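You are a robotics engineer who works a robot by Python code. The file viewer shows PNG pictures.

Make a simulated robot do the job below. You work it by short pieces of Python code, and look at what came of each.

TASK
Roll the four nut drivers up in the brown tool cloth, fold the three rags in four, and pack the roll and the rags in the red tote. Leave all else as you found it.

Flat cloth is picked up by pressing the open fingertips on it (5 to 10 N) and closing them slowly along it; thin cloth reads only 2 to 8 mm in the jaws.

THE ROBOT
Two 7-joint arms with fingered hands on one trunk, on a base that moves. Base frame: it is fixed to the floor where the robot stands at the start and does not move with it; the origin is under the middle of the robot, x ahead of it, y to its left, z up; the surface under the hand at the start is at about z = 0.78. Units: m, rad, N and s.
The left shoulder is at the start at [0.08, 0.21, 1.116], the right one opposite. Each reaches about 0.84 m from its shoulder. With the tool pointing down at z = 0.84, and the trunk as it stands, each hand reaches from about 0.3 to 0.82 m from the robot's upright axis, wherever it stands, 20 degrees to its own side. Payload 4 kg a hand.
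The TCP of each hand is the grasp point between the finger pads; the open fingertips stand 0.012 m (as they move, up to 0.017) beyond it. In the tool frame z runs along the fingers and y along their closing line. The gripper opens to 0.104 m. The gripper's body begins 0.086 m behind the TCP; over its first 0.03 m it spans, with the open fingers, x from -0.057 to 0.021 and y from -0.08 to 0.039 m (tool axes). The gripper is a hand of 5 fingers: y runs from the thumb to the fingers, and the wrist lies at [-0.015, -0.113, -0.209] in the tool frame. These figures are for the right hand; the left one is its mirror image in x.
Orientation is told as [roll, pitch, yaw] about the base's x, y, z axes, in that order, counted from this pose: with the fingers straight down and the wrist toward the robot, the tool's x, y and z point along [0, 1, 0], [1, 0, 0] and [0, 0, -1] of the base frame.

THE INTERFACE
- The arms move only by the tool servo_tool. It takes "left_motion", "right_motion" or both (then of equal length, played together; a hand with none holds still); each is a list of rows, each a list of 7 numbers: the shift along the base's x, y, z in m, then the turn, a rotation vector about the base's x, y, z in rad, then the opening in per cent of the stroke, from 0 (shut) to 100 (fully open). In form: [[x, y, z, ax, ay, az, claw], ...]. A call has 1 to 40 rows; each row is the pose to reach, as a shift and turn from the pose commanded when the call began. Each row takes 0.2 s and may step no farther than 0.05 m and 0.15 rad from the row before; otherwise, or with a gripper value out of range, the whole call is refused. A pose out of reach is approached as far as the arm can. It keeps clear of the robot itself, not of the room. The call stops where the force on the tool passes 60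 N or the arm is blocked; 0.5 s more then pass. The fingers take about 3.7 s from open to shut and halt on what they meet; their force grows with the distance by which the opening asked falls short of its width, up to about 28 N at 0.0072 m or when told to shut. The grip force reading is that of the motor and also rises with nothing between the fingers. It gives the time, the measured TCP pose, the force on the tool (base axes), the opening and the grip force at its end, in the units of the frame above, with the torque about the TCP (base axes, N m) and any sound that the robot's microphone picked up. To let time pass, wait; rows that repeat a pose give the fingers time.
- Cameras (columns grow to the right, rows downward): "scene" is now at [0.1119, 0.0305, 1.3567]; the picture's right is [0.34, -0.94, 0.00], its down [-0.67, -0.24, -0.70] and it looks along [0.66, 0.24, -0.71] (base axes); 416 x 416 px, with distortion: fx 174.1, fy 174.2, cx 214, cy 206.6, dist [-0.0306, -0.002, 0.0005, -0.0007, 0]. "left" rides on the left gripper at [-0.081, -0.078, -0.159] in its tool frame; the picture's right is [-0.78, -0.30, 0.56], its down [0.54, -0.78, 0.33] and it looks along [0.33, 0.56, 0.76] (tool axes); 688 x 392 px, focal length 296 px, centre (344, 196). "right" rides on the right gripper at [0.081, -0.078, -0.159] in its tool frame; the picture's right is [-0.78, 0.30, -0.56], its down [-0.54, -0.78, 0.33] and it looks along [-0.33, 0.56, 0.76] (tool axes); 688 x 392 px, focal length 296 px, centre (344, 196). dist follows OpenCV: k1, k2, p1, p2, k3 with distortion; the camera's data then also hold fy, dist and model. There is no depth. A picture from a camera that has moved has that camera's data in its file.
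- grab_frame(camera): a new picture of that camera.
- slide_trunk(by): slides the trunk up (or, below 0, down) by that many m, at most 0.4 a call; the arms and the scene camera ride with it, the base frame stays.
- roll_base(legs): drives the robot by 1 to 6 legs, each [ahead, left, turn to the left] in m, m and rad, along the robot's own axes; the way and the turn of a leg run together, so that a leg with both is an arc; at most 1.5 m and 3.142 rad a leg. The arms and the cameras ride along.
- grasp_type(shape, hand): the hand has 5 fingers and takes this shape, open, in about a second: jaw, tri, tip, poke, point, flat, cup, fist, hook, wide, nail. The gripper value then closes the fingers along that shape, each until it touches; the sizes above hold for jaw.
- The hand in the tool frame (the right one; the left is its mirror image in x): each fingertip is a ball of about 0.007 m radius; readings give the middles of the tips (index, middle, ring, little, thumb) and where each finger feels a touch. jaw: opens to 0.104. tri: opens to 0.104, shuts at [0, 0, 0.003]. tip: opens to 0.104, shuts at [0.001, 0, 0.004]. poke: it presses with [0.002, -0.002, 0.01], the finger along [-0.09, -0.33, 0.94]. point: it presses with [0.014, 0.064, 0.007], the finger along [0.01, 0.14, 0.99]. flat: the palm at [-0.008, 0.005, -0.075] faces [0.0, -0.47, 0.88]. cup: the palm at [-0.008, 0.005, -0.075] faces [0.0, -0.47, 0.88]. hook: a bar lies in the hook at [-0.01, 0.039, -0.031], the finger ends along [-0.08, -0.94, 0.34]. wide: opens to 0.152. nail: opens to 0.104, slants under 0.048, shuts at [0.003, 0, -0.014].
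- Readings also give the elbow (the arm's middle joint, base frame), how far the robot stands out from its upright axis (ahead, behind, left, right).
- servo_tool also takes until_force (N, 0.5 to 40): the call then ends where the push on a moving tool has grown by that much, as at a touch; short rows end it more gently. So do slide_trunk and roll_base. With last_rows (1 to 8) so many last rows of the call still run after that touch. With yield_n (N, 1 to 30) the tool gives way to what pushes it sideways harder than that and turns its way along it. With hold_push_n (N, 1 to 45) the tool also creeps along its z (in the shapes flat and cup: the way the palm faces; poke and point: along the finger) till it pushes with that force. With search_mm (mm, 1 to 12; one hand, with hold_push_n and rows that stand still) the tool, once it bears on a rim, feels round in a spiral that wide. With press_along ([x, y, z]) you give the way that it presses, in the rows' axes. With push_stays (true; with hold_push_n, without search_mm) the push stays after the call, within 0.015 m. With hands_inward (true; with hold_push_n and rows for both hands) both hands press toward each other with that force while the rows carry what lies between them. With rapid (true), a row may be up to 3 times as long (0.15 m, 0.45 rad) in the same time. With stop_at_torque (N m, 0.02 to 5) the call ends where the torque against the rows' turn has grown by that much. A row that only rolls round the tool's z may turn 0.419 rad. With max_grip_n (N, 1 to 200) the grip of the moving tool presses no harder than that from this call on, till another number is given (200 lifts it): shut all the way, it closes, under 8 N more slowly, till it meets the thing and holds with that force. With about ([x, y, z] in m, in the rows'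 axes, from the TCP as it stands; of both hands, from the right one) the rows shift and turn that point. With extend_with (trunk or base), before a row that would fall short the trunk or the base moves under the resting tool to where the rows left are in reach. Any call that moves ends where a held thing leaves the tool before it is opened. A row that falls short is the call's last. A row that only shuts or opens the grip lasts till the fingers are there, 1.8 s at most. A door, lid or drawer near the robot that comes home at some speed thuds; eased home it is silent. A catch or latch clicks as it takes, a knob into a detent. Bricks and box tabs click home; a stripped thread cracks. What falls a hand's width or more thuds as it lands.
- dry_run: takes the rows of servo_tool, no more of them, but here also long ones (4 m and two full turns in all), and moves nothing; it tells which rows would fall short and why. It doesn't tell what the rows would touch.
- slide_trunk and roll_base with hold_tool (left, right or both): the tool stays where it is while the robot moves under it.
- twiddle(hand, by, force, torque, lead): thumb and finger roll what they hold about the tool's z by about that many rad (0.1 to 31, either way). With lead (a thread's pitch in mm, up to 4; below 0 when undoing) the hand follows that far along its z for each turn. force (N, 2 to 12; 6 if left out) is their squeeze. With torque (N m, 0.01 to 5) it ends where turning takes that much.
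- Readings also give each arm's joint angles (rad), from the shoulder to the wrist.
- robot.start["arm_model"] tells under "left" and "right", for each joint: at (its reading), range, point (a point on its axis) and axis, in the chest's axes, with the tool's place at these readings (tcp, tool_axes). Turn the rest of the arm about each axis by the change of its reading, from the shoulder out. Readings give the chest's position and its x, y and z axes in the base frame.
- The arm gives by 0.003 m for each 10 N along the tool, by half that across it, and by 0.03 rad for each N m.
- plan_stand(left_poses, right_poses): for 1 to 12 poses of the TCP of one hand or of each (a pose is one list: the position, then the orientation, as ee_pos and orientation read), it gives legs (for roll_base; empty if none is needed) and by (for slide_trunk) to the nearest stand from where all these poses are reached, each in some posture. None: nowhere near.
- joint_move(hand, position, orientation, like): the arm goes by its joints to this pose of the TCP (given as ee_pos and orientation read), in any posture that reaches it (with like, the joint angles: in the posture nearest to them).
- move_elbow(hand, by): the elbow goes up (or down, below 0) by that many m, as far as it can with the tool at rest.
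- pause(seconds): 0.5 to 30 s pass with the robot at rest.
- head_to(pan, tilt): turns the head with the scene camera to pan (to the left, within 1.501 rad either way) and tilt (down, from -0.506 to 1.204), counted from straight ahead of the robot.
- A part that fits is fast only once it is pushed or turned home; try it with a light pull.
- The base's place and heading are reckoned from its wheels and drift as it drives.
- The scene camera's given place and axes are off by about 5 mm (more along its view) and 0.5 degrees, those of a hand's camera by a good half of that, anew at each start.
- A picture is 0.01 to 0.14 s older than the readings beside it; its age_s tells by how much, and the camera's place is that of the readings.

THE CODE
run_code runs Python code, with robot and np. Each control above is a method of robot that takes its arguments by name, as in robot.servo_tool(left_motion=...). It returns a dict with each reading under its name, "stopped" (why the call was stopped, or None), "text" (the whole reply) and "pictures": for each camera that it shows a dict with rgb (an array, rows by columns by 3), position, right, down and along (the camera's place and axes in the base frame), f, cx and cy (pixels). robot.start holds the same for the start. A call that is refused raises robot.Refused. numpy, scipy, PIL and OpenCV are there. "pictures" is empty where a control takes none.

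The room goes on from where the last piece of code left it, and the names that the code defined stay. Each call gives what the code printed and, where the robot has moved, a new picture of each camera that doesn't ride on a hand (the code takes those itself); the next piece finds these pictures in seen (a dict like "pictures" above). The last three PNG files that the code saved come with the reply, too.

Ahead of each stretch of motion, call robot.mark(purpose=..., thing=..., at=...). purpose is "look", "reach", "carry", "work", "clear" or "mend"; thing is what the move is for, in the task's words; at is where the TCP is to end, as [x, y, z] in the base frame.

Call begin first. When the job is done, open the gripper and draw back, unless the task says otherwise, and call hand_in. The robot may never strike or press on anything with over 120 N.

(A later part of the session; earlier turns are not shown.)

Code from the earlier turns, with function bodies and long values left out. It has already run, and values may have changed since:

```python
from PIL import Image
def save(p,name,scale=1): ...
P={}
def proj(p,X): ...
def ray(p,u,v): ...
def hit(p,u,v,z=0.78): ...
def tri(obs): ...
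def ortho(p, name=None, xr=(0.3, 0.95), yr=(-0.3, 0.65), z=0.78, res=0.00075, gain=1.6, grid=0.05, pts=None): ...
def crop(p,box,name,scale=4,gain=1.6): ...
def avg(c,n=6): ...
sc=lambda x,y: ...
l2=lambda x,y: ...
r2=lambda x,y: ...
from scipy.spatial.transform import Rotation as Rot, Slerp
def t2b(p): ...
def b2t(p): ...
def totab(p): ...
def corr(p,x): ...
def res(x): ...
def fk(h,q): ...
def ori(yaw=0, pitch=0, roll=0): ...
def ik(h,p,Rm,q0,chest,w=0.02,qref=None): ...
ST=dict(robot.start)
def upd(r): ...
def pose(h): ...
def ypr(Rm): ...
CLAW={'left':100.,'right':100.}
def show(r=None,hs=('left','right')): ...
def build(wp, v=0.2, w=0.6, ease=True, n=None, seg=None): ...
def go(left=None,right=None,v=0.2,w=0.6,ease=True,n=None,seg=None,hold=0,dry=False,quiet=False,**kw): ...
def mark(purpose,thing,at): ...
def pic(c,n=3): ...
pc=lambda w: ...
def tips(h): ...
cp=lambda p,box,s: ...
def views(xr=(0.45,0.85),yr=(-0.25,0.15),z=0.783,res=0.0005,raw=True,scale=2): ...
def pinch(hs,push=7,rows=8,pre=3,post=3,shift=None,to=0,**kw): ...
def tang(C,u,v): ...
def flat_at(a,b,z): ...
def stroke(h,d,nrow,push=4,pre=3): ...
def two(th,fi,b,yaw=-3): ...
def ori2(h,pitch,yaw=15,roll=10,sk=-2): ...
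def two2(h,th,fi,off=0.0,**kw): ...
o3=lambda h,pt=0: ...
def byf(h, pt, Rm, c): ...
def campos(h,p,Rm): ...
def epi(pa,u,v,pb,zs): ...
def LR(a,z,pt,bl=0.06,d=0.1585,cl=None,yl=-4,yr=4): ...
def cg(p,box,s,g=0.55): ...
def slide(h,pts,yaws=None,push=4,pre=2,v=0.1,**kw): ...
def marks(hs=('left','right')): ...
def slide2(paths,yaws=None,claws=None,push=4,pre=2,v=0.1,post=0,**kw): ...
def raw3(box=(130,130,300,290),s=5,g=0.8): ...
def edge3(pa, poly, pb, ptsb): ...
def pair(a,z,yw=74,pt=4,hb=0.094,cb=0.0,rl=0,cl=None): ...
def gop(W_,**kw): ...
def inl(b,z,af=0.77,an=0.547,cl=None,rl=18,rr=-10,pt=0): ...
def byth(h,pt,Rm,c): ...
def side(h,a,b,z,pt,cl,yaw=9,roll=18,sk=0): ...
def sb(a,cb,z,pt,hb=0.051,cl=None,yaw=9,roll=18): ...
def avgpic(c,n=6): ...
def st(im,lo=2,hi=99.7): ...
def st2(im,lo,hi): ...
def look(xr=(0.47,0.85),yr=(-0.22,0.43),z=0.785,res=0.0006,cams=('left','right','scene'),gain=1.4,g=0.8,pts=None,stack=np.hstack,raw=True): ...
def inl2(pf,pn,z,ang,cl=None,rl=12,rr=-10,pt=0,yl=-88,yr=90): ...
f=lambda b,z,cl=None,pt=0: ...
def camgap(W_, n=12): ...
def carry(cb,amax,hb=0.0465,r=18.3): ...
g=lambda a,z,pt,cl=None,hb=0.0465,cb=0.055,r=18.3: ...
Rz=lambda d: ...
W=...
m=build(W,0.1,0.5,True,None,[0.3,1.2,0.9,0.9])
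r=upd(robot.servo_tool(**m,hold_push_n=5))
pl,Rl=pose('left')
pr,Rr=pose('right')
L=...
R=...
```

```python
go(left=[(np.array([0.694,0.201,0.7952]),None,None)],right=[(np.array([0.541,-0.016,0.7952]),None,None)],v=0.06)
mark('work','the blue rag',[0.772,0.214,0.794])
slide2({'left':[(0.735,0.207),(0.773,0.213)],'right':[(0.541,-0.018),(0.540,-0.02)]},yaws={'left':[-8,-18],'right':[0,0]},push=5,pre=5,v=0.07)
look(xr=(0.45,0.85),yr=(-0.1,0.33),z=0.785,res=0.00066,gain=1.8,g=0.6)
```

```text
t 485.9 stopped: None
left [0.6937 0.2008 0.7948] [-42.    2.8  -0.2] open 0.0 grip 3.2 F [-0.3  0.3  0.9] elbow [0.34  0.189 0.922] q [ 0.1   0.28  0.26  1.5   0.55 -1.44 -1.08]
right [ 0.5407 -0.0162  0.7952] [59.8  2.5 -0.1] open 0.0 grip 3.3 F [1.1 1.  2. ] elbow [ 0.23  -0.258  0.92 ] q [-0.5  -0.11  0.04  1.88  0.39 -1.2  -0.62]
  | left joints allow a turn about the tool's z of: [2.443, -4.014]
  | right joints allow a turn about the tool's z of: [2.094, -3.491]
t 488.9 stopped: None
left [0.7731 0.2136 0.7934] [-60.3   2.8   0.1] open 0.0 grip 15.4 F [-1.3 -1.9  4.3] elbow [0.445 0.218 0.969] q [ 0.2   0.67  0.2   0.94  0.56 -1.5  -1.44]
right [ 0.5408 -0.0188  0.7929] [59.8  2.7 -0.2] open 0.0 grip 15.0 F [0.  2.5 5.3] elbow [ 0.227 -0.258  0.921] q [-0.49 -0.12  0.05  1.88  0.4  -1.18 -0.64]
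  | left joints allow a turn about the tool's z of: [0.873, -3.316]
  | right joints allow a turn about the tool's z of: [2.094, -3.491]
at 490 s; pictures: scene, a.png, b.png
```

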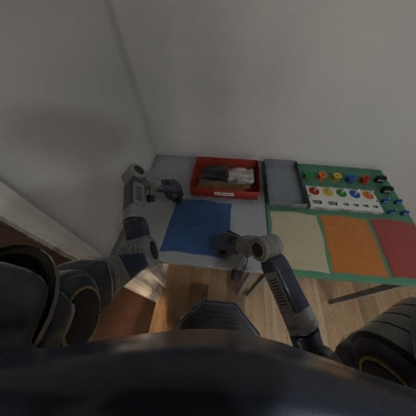

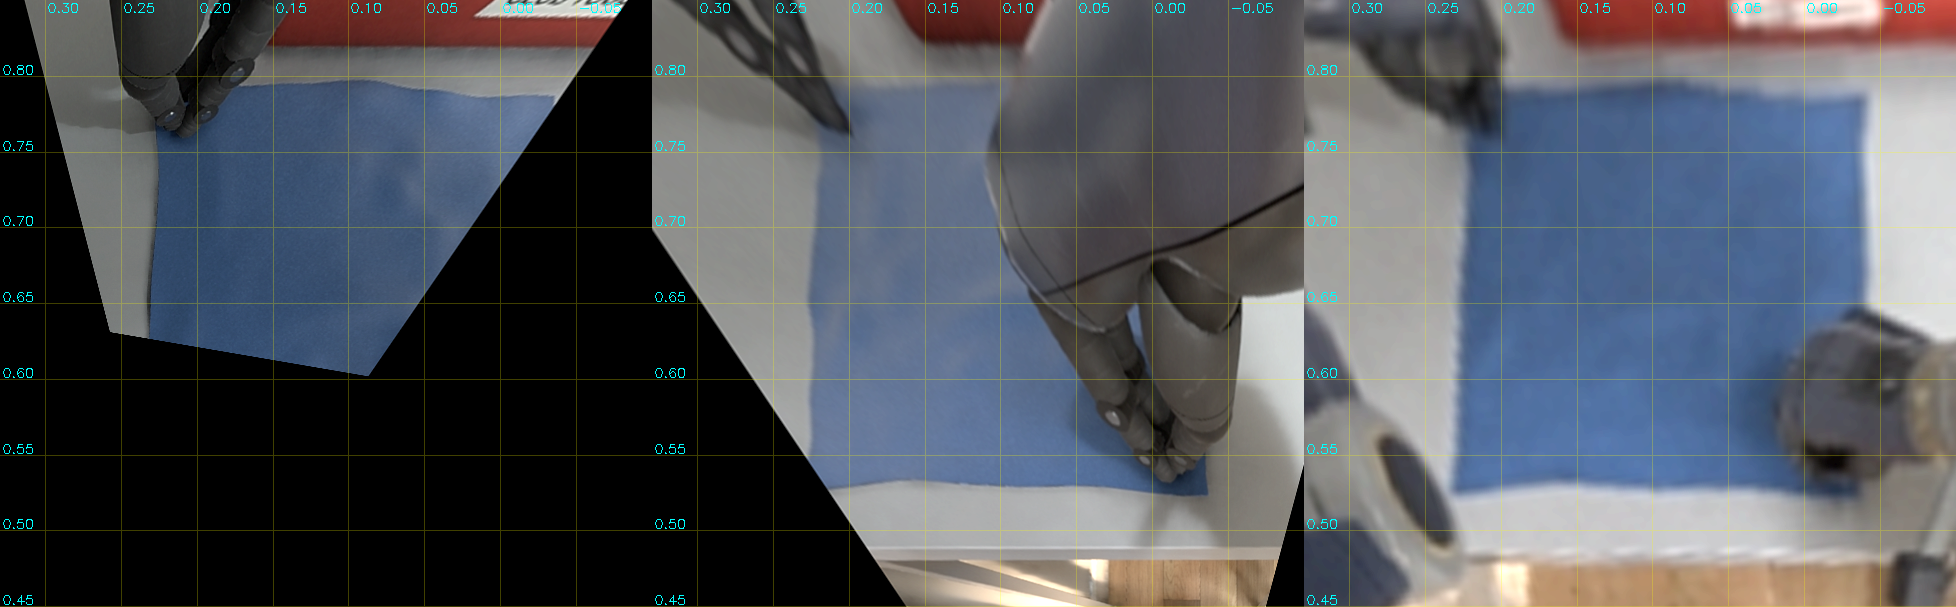

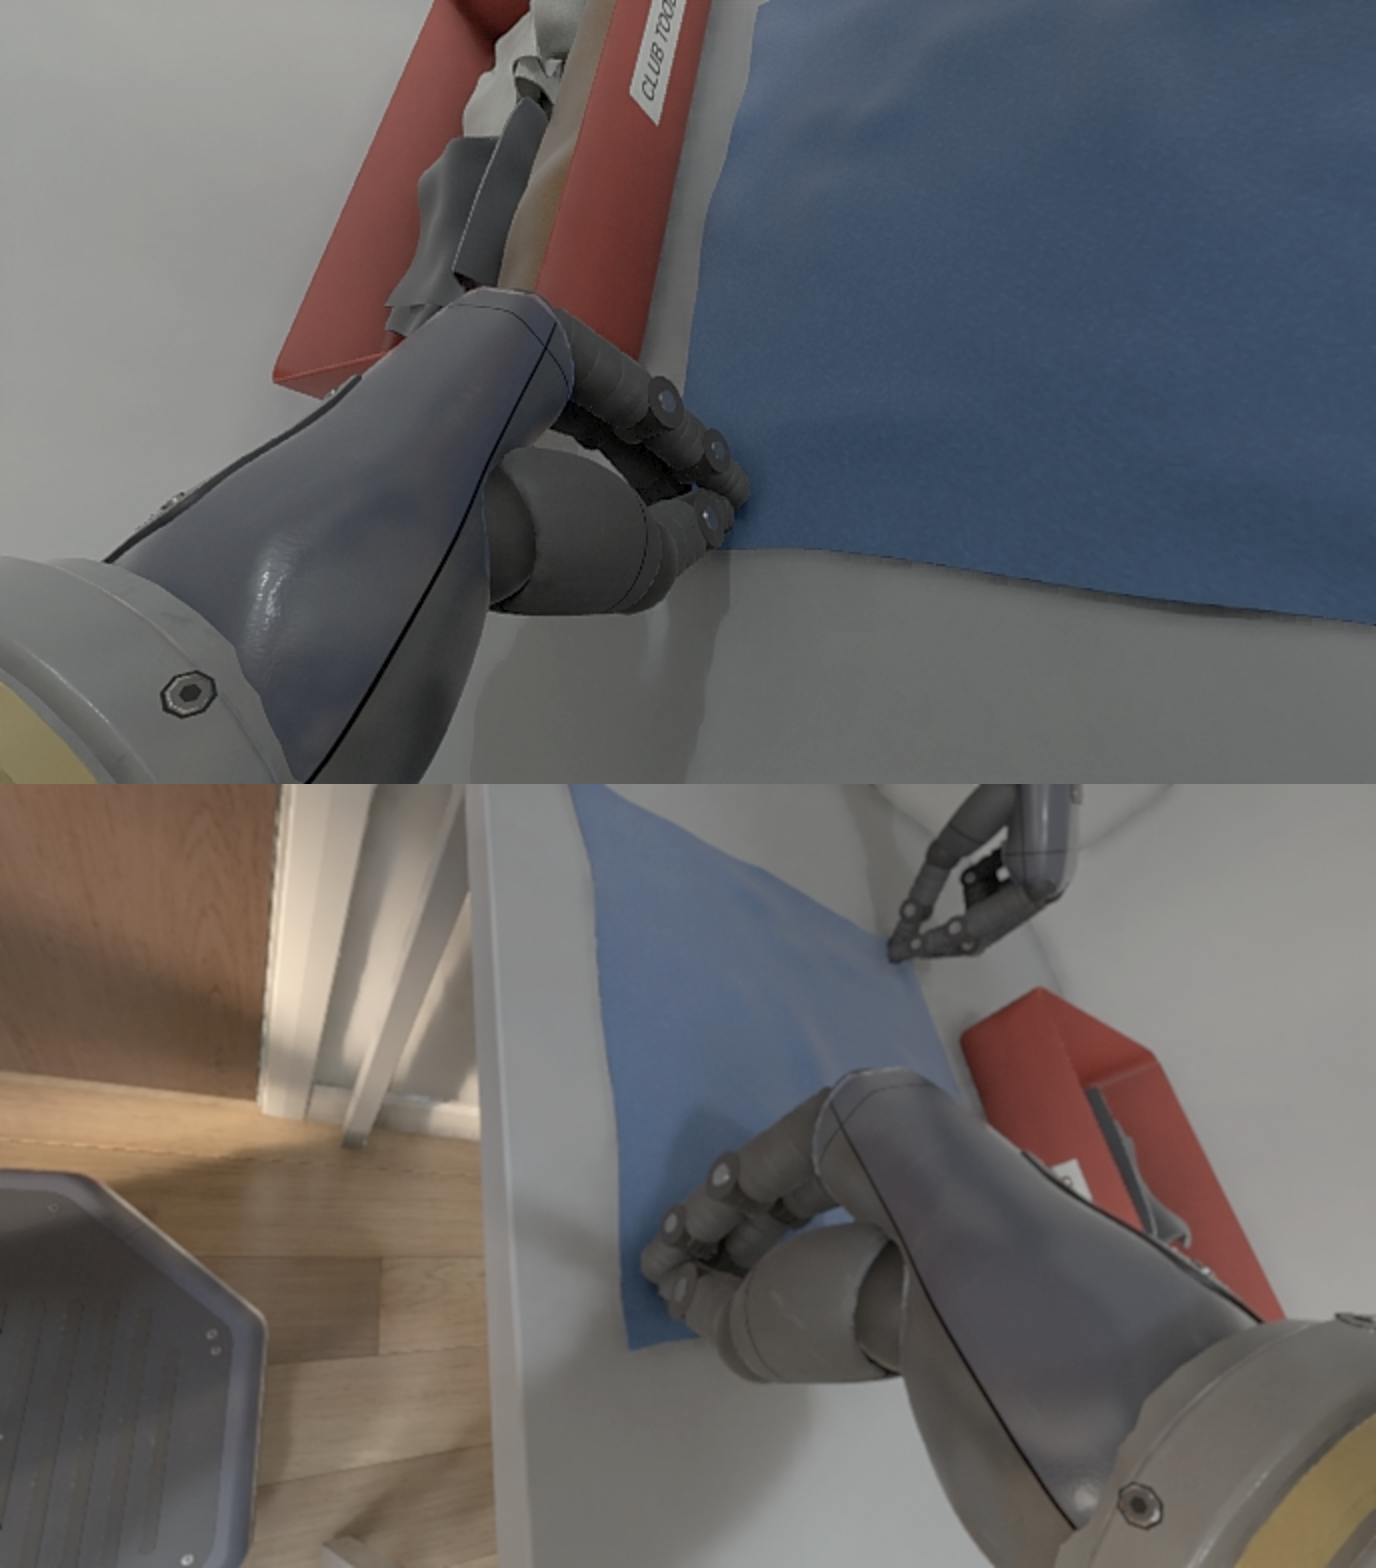

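```python
mark('reach','the blue rag',[0.77,0.088,0.797])
pl,Rl=pose('left');pr,Rr=pose('right')
L=[(pl+[-0.002,-0.002,0.028],None,8),(np.array([0.765,0.14,0.84]),ori(-76,1,11),38),(np.array([0.769,0.089,0.822]),ori(-88,1,17),62),(np.array([0.770,0.088,0.7975]),ori(-88,1,17),62)]
R=[(pr+[0.0,0.002,0.028],None,8),(np.array([0.546,0.045,0.84]),ori(77,1,-4),38),(np.array([0.548,0.09,0.821]),ori(90,1,-7),62),(np.array([0.548,0.091,0.7962]),ori(90,1,-7),62)]
go(left=L,right=R,seg=[0.4,1.0,0.9,0.55])
print(tips('left').round(3),tips('right').round(3))
look(xr=(0.45,0.85),yr=(-0.1,0.33),z=0.785,res=0.00066,gain=1.8,g=0.6,raw=False)
```

```text
t 494.0 stopped: None
left [0.7697 0.0878 0.796 ] [-87.7   1.2  16.7] open 0.0661 grip 0.0 F [-2.4 -0.7  1.4] elbow [0.42  0.186 0.952] q [ 0.    0.56  0.06  1.1   0.65 -1.42 -1.7 ]
right [0.5471 0.0902 0.7941] [90.1  0.7 -6.6] open 0.0629 grip 0.0 F [0.8 0.7 1.1] elbow [ 0.314 -0.21   0.918] q [-0.59  0.21 -0.09  1.58  0.46 -1.29 -0.94]
  | left joints allow a turn about the tool's z of: [1.745, -1.745]
  | right joints allow a turn about the tool's z of: [1.745, -1.745]
[[0.763 0.047 0.79 ]
 [0.781 0.049 0.796]
 [0.777 0.097 0.857]
 [0.786 0.097 0.866]
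 [0.77  0.128 0.793]] [[0.539 0.13  0.789]
 [0.555 0.13  0.792]
 [0.566 0.083 0.852]
 [0.577 0.08  0.86 ]
 [0.548 0.05  0.79 ]]
at 494 s; pictures: scene, a.png
```

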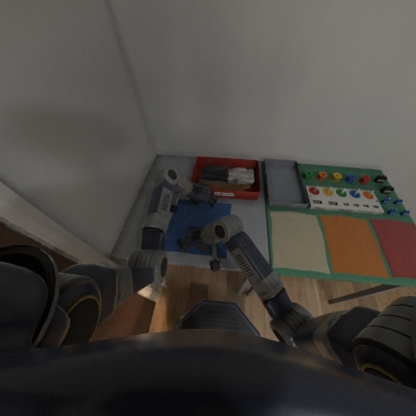

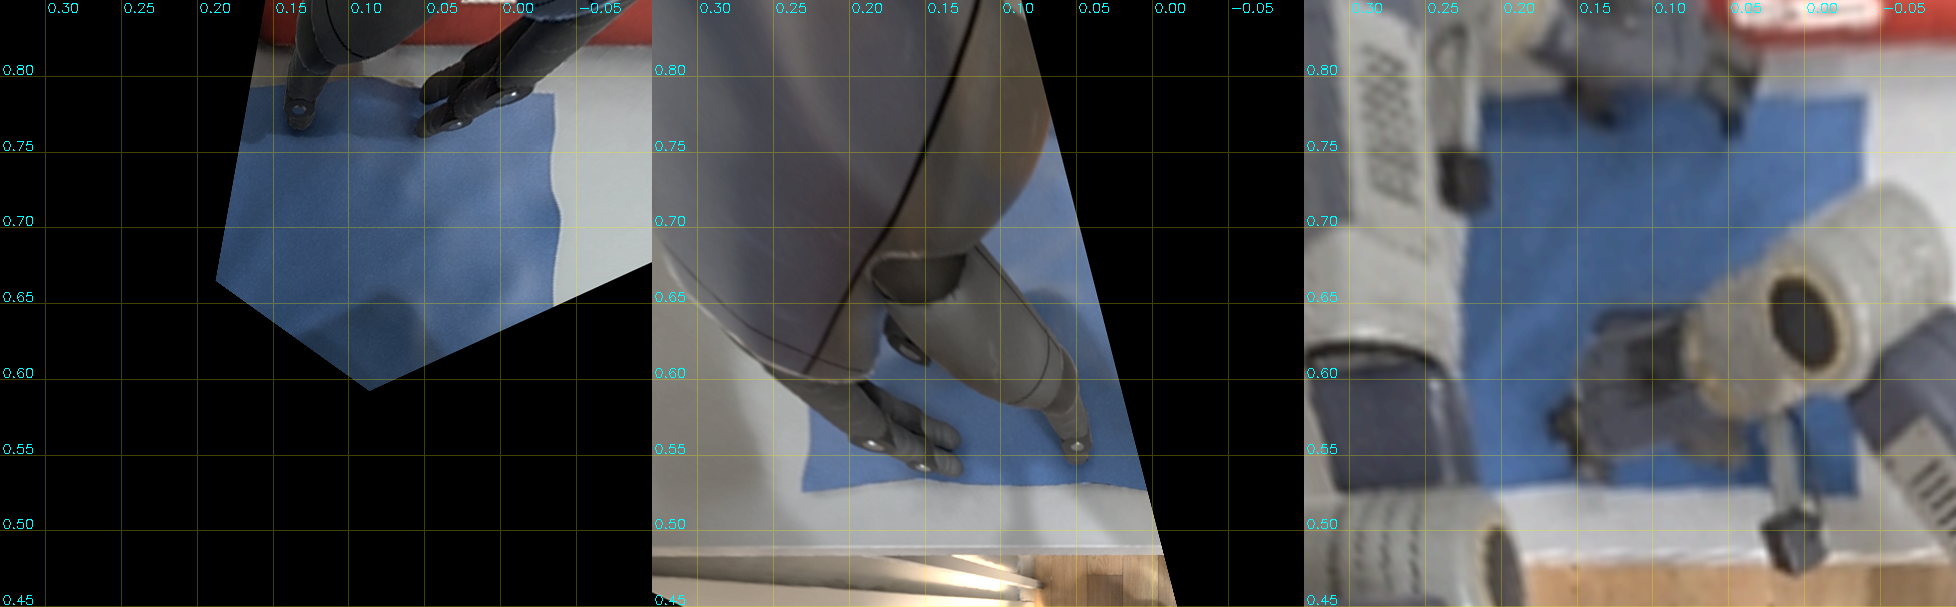

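```python
mark('work','the blue rag',[0.77,0.088,0.795])
pinch(['left','right'],push=7,rows=13,pre=2,post=3,max_grip_n=15)
for c in('left','right'): pic(c)
Image.fromarray(np.vstack([cg(P[c],(0,0,688,392),2,0.6) for c in('left','right')])).save('b.png')
```

```text
t 500.7 stopped: stopped in row 17 (left hand): the held thing left the tool; the commanded pose is now the measured one
left [0.7726 0.0871 0.7948] [-87.6   1.5  16.8] open 0.0035 grip 14.5 F [-2.9 -1.8  2.8] elbow [0.422 0.187 0.953] q [ 0.    0.57  0.06  1.08  0.65 -1.41 -1.71]
right [0.5485 0.0909 0.7931] [90.1  1.1 -6.7] open 0.011 grip 14.7 F [-0.2  1.1  2.1] elbow [ 0.314 -0.211  0.918] q [-0.59  0.21 -0.09  1.58  0.47 -1.28 -0.94]
  | left_mean force: [-1.84, -1.54, 5.8]
  | right_mean force: [-0.13, 1.11, 6.5]
  | left joints allow a turn about the tool's z of: [1.745, -1.571]
  | right joints allow a turn about the tool's z of: [1.745, -1.745]
  | stopped in row 17 (left hand): the held thing left the tool; the commanded pose is now the measured one
at 501 s; pictures: scene, b.png
```

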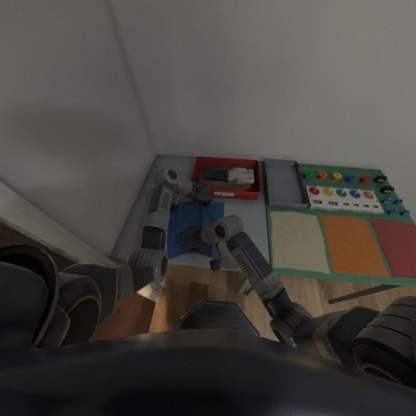

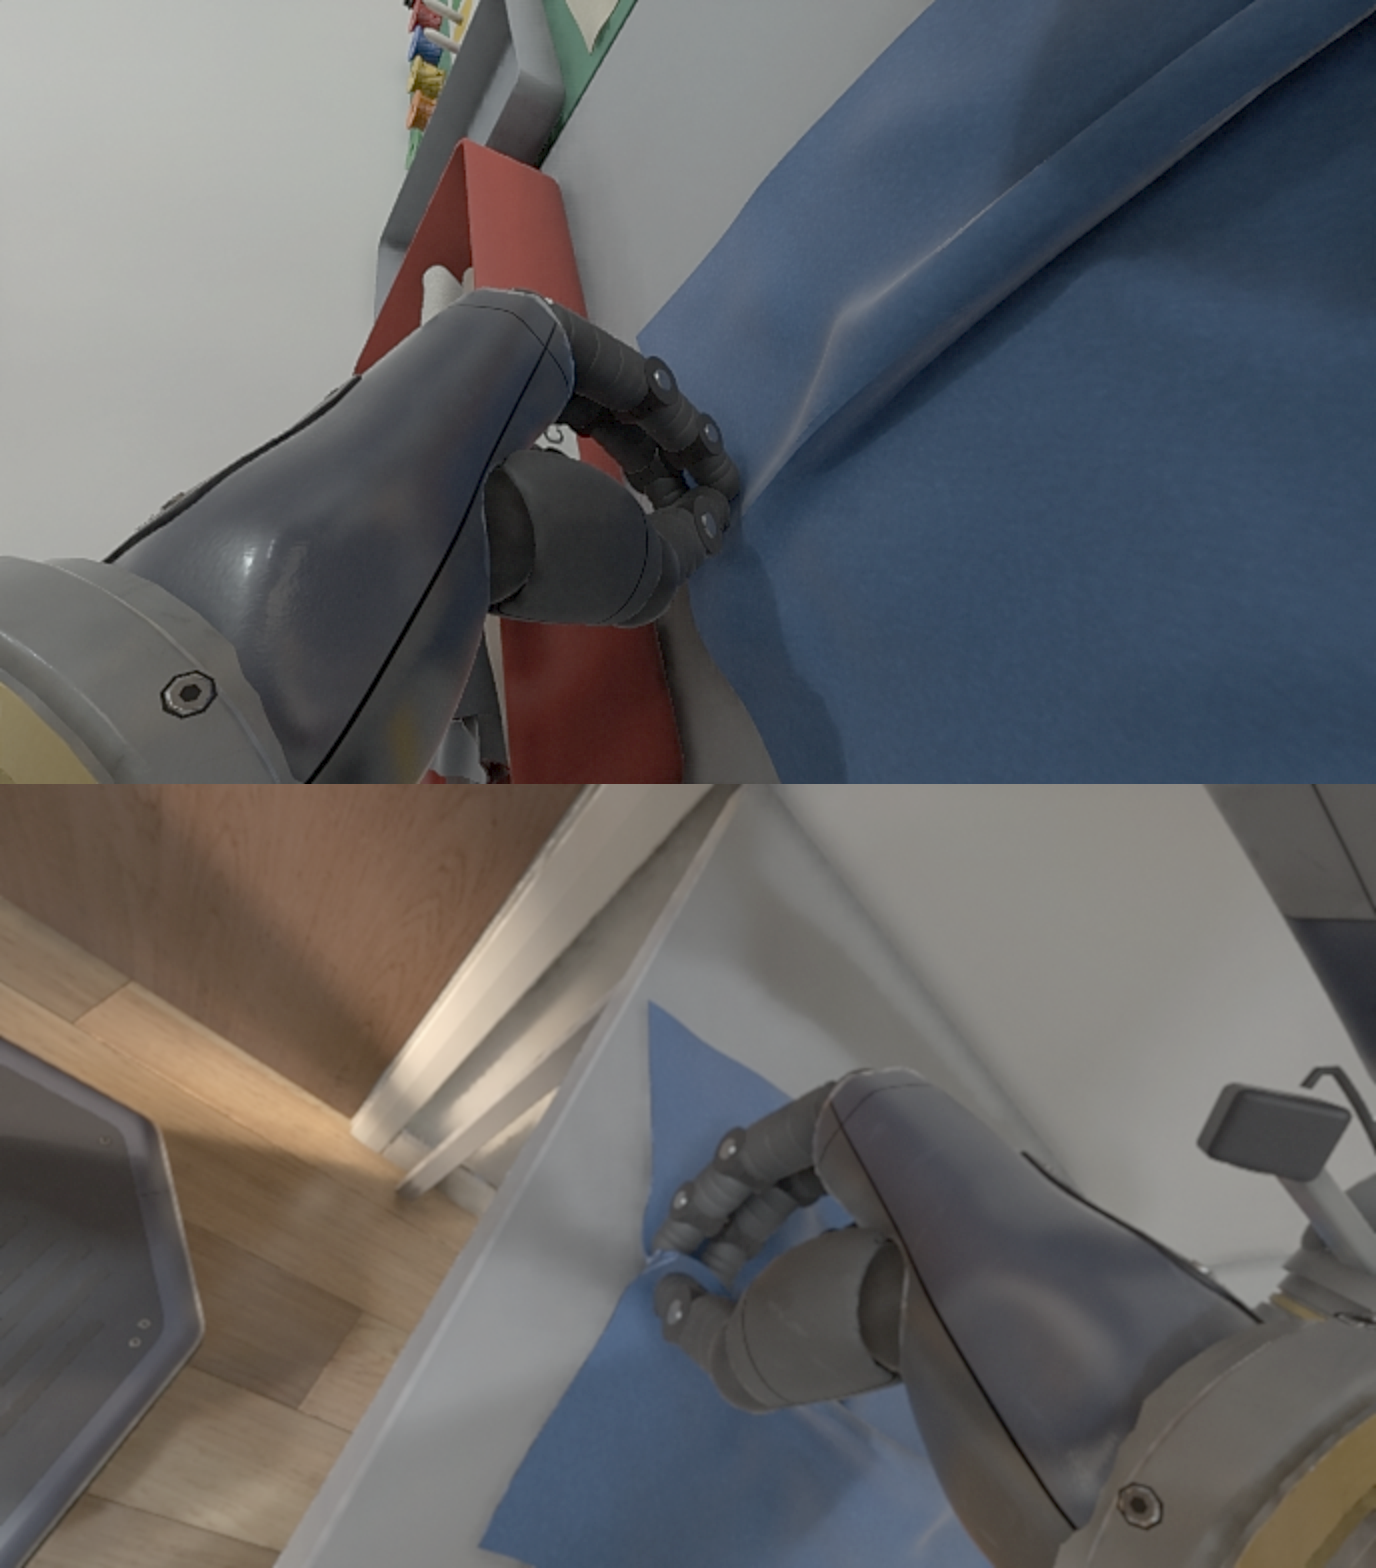

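```python
pic('left',10)
Image.fromarray(st2(cg(P['left'],(290,160,450,330),6,1.0),0,75)).save('a.png')
look(xr=(0.45,0.85),yr=(-0.1,0.33),z=0.785,res=0.00066,gain=1.8,g=0.6,raw=False)
Image.fromarray(st2(cg(P['left'],(290,160,450,330),6,1.0),0,75)).save('b.png')
print(tips('left').round(3),ST.get('left_touch'))
```

```text
[[0.765 0.079 0.791]
 [0.782 0.082 0.795]
 [0.778 0.097 0.862]
 [0.787 0.096 0.869]
 [0.773 0.087 0.795]] [[-0.0057, 0.0035, 0.0081], None, None, None, None]
at 501 s; pictures: a.png, b.png
```

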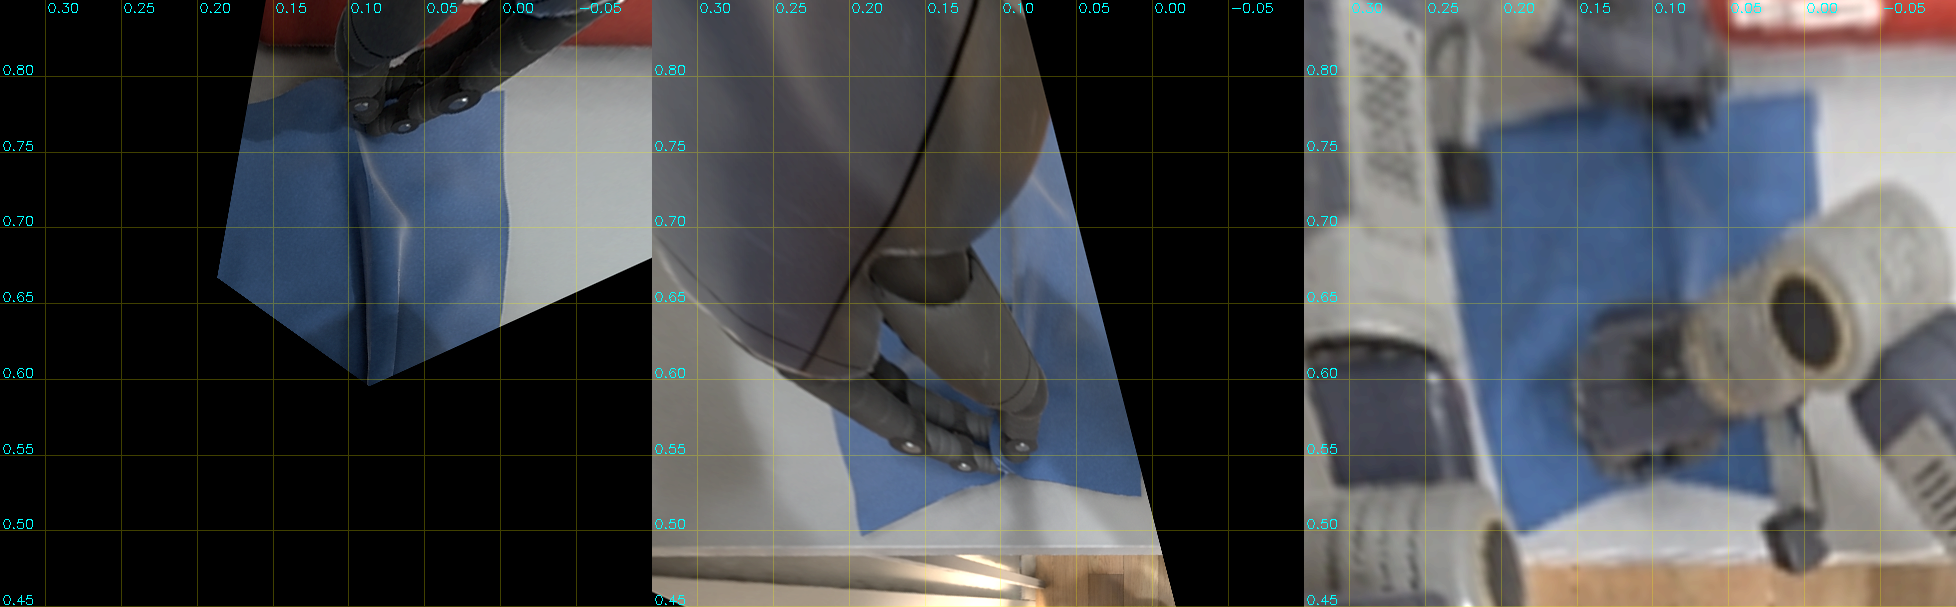

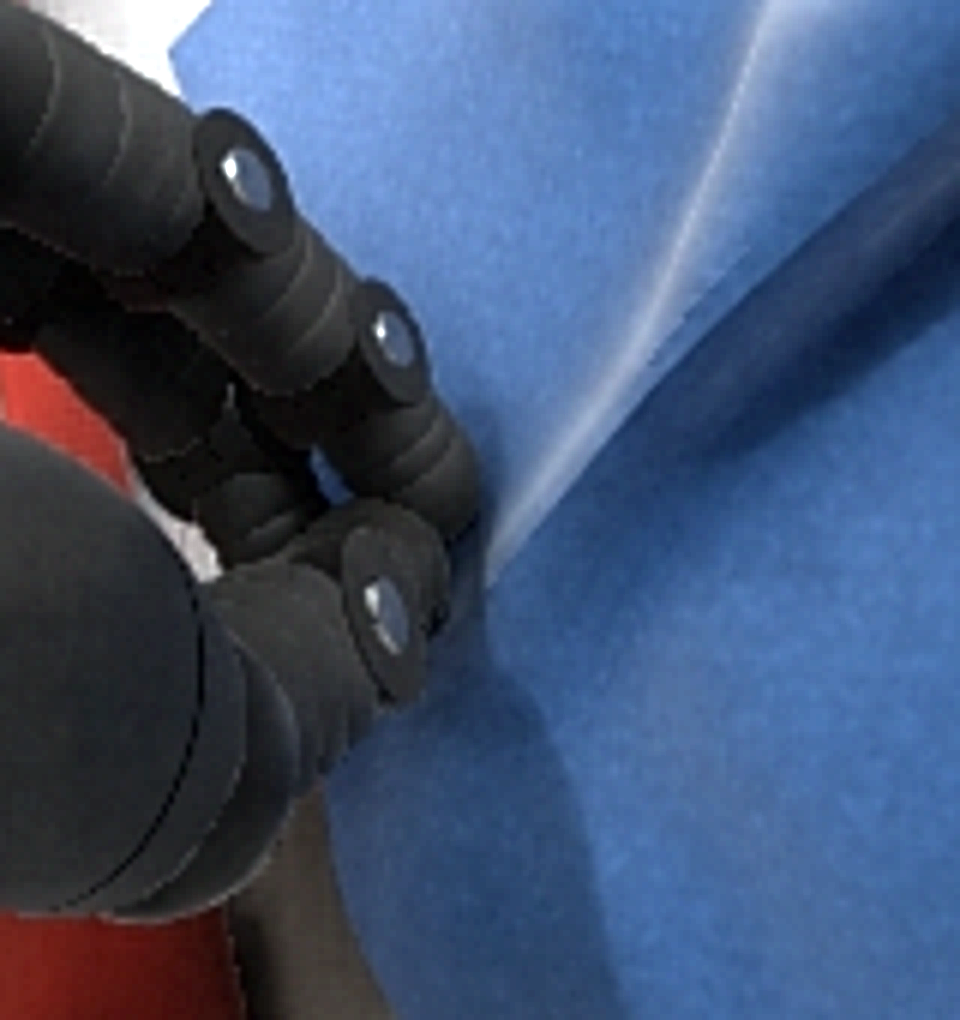

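```python
mark('mend','the blue rag',[0.764,0.121,0.796])
pl,Rl=pose('left')
go(left=[(pl+[0,0.001,0.012],None,8),(np.array([0.765,0.115,0.811]),ori(-88,3,13),50),(np.array([0.764,0.121,0.803]),ori(-88,3,13),62),(np.array([0.764,0.121,0.7965]),ori(-88,3,13),62)],seg=[0.4,1.3,0.5,0.4])
print(tips('left').round(4))
pic('left',4);Image.fromarray(ortho(P['left'],None,(0.6,0.83),(-0.05,0.25),z=0.784,res=0.0004,gain=1.8,pts=tips('left')[[0,1,4]])).save('a.png')
```

```text
t 503.9 stopped: None
left [0.7638 0.1211 0.7956] [-88.1   2.7  13.3] open 0.0632 grip 0.0 F [-1.3  0.2  1.7] elbow [0.429 0.198 0.957] q [ 0.08  0.6   0.08  1.04  0.67 -1.51 -1.75]
  | left joints allow a turn about the tool's z of: [1.745, -2.269]
[[0.757  0.0816 0.7919]
 [0.7749 0.0818 0.7946]
 [0.7753 0.1312 0.8542]
 [0.7856 0.1325 0.8638]
 [0.764  0.1597 0.7903]]
at 504 s; pictures: scene, a.png
```

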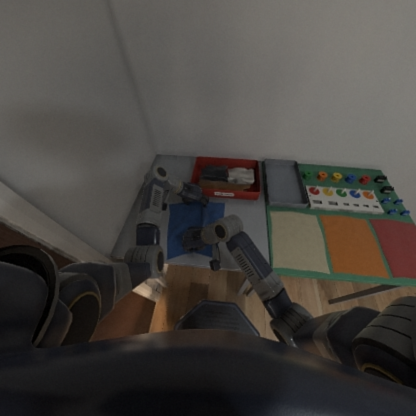

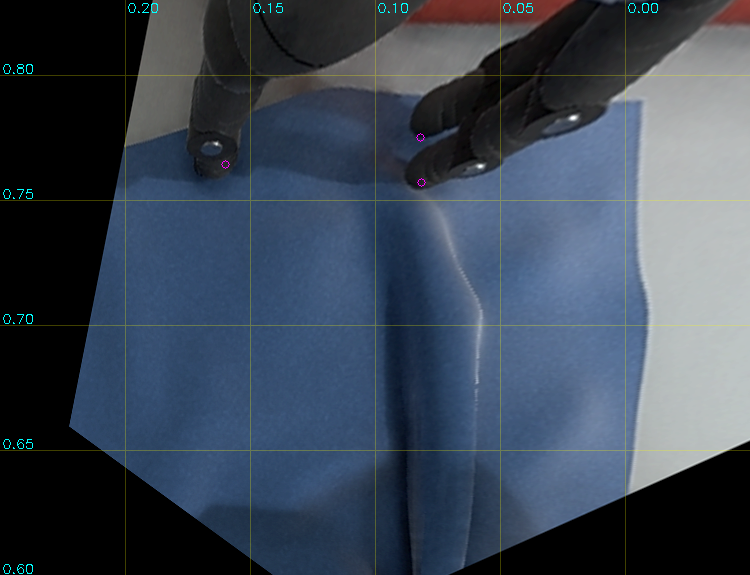

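```python
mark('work','the blue rag',[0.764,0.12,0.795])
pl,Rl=pose('left')
rv=t2b(Rot.from_matrix(ori(-88,2.0,13)@Rl.T).as_rotvec());sh=t2b(np.array([0,-0.002,0]))
b0=list(sh)+list(rv)
rows=[b0+[62]]*3+[b0+[62*(1-(i+1)/13)] for i in range(13)]+[b0+[0]]*3
r=upd(robot.servo_tool(left_motion=[[float(x) for x in q] for q in rows],hold_push_n=7,max_grip_n=15));CLAW['left']=0;show(r,('left','right'))
for c in('left','right'): pic(c)
Image.fromarray(np.vstack([cg(P[c],(0,0,688,392),2,0.6) for c in('left','right')])).save('b.png')
```

```text
t 509.4 stopped: None
left [0.7654 0.1178 0.7936] [-88.    2.6  12.8] open 0.0125 grip 15.2 F [-1.9 -0.4  7.9] elbow [0.433 0.198 0.959] q [ 0.08  0.61  0.07  1.02  0.67 -1.5  -1.75]
right [0.5482 0.091  0.7931] [90.1  1.1 -6.7] open 0.0107 grip 14.8 F [-0.1  1.3  2.2] elbow [ 0.314 -0.21   0.919] q [-0.59  0.21 -0.09  1.57  0.47 -1.28 -0.94]
  | left_mean force: [-1.2, -0.97, 6.21]
  | left_touch: [[-0.0117, 0.0129, 0.0109], -, -, -, -]
  | right_mean force: [-0.4, 1.04, 2.28]
  | left joints allow a turn about the tool's z of: [1.571, -2.094]
at 509 s; pictures: scene, b.png
```

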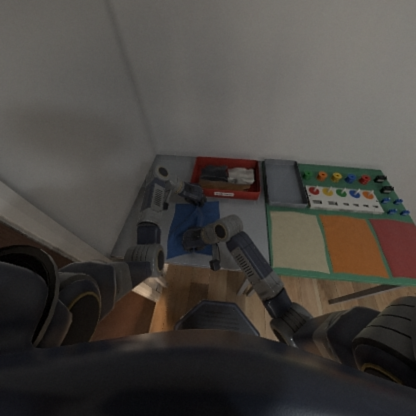

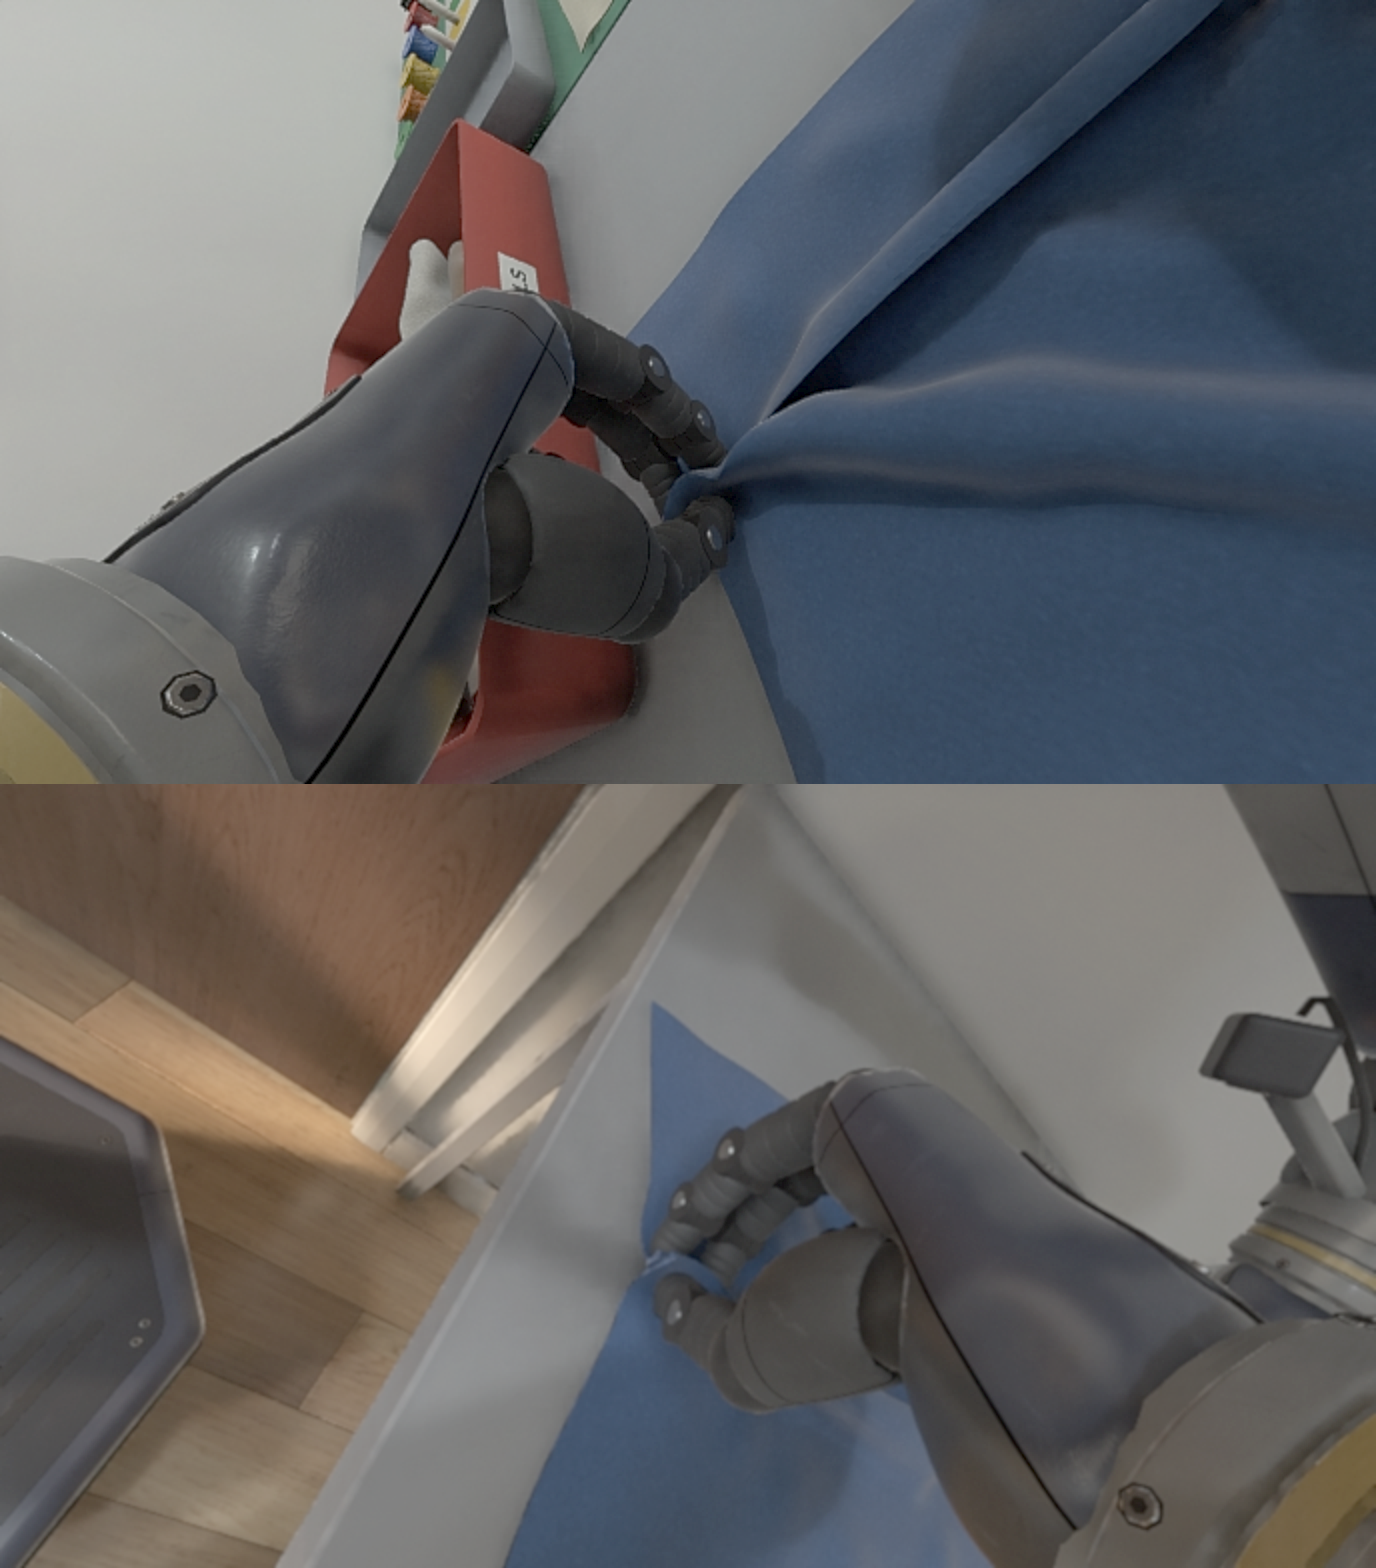

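```python
mark('work','the blue rag',[0.764,0.10,0.925])
f=lambda b,z,cl=None,pt=0: inl(b,z,af=0.764,an=0.546,rl=13,rr=-9,cl=cl,pt=pt)
gop([((np.array([0.764,0.114,0.835]),ori(-88,1,13),None),(np.array([0.548,0.093,0.833]),ori(90,0.5,-7),None)),f(0.10,0.925)],v=0.1)
look(xr=(0.45,0.83),yr=(-0.1,0.32),z=0.784,res=0.00065,gain=1.8,g=0.6)
```

```text
t 511.4 stopped: None
left [0.7641 0.1014 0.9248] [-88.   -0.1  12.8] open 0.0081 grip 7.1 F [-2.2  0.3  0.3] elbow [0.466 0.193 0.983] q [ 0.03  0.75  0.04  1.28  0.64 -1.78 -1.46]
right [0.5461 0.1004 0.9251] [90.   0.1 -9. ] open 0.0107 grip 15.2 F [ 0.1  0.9 -0.1] elbow [ 0.366 -0.172  0.935] q [-0.62  0.43 -0.13  1.8   0.42 -1.65 -0.71]
  | left joints allow a turn about the tool's z of: [2.094, -1.047]
  | right joints allow a turn about the tool's z of: [1.745, -1.047]
at 513 s; pictures: scene, a.png, b.png
```

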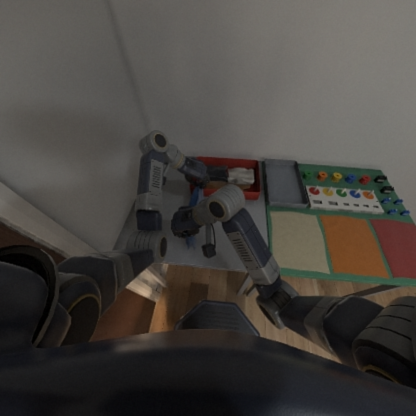

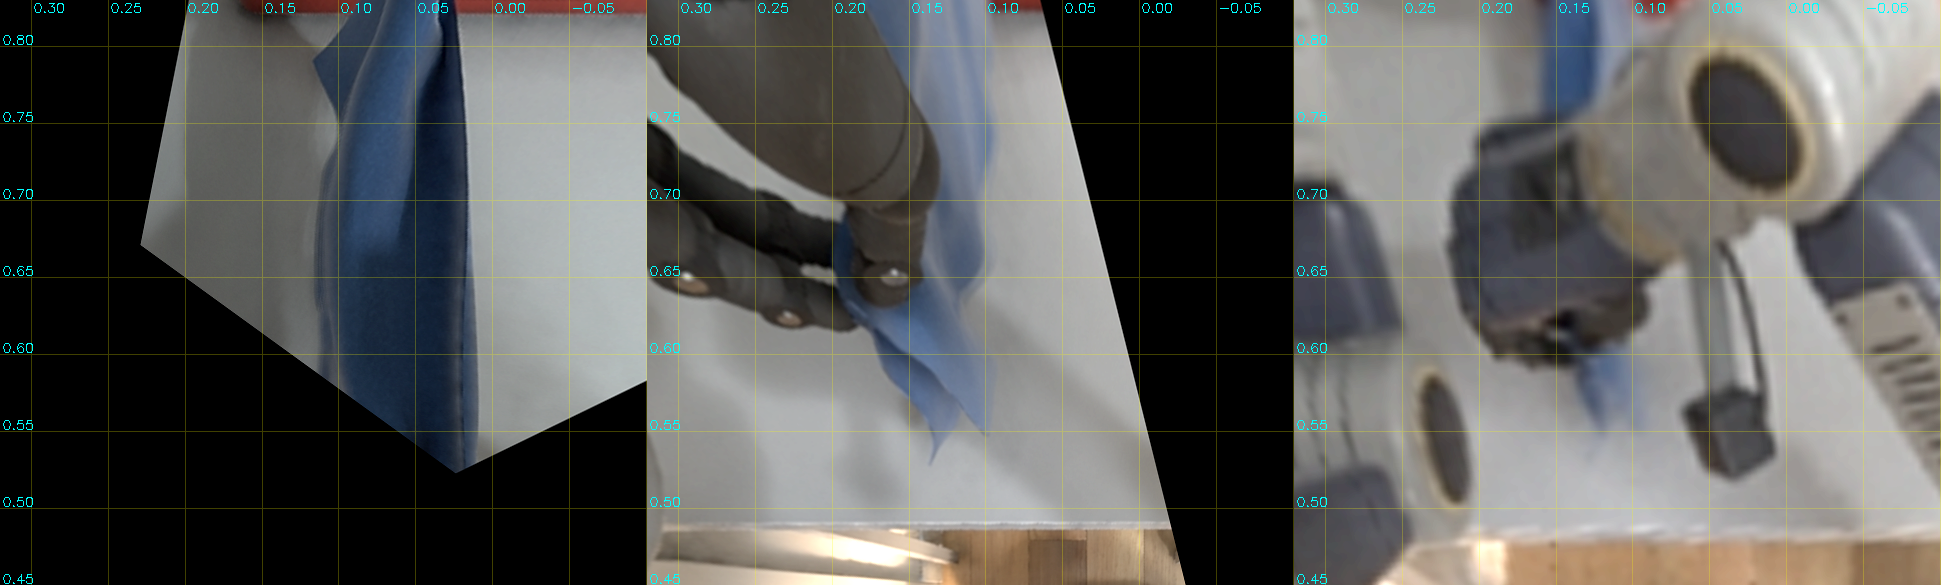

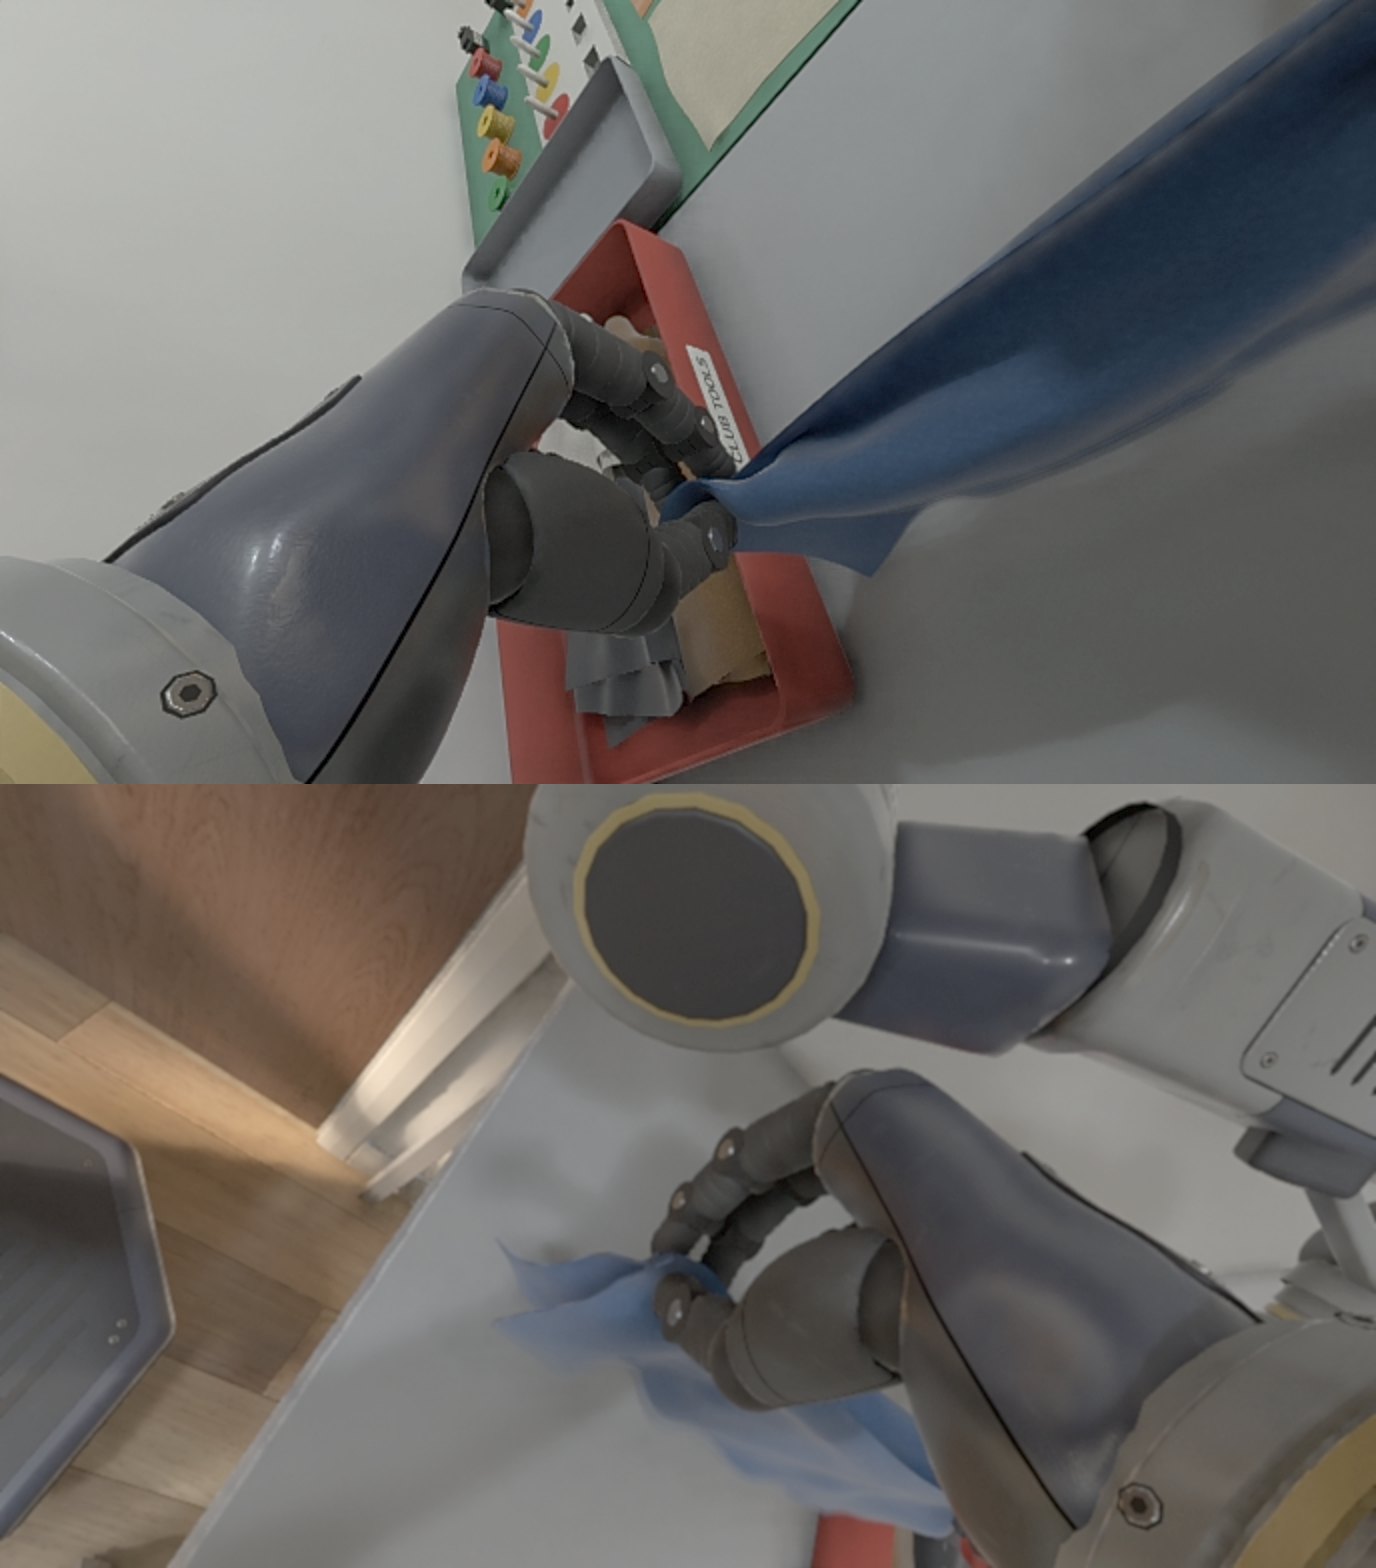

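```python
mark('work','the blue rag',[0.764,-0.09,0.805])
gop([f(0.07,0.892),f(0.015,0.85),f(-0.04,0.818),f(-0.09,0.803)],v=0.11)
look(xr=(0.47,0.83),yr=(-0.2,0.16),z=0.784,res=0.0006,gain=1.8,g=0.6)
```

```text
t 516.2 stopped: None
left [ 0.7638 -0.0912  0.8056] [-88.   -0.1  13.2] open 0.0081 grip 6.5 F [-0.2  0.5  0.1] elbow [0.447 0.131 0.975] q [-0.33  0.71 -0.06  0.93  0.58 -1.2  -1.32]
right [ 0.5463 -0.0899  0.802 ] [90.  -0.3 -9. ] open 0.0107 grip 15.1 F [ 0.3  1.  -0.1] elbow [ 0.243 -0.239  0.917] q [-0.25 -0.05  0.13  1.87  0.62 -1.57 -1.41]
  | left joints allow a turn about the tool's z of: [0.873, -2.094]
  | right joints allow a turn about the tool's z of: [3.142, -0.698]
at 516 s; pictures: scene, a.png, b.png
```

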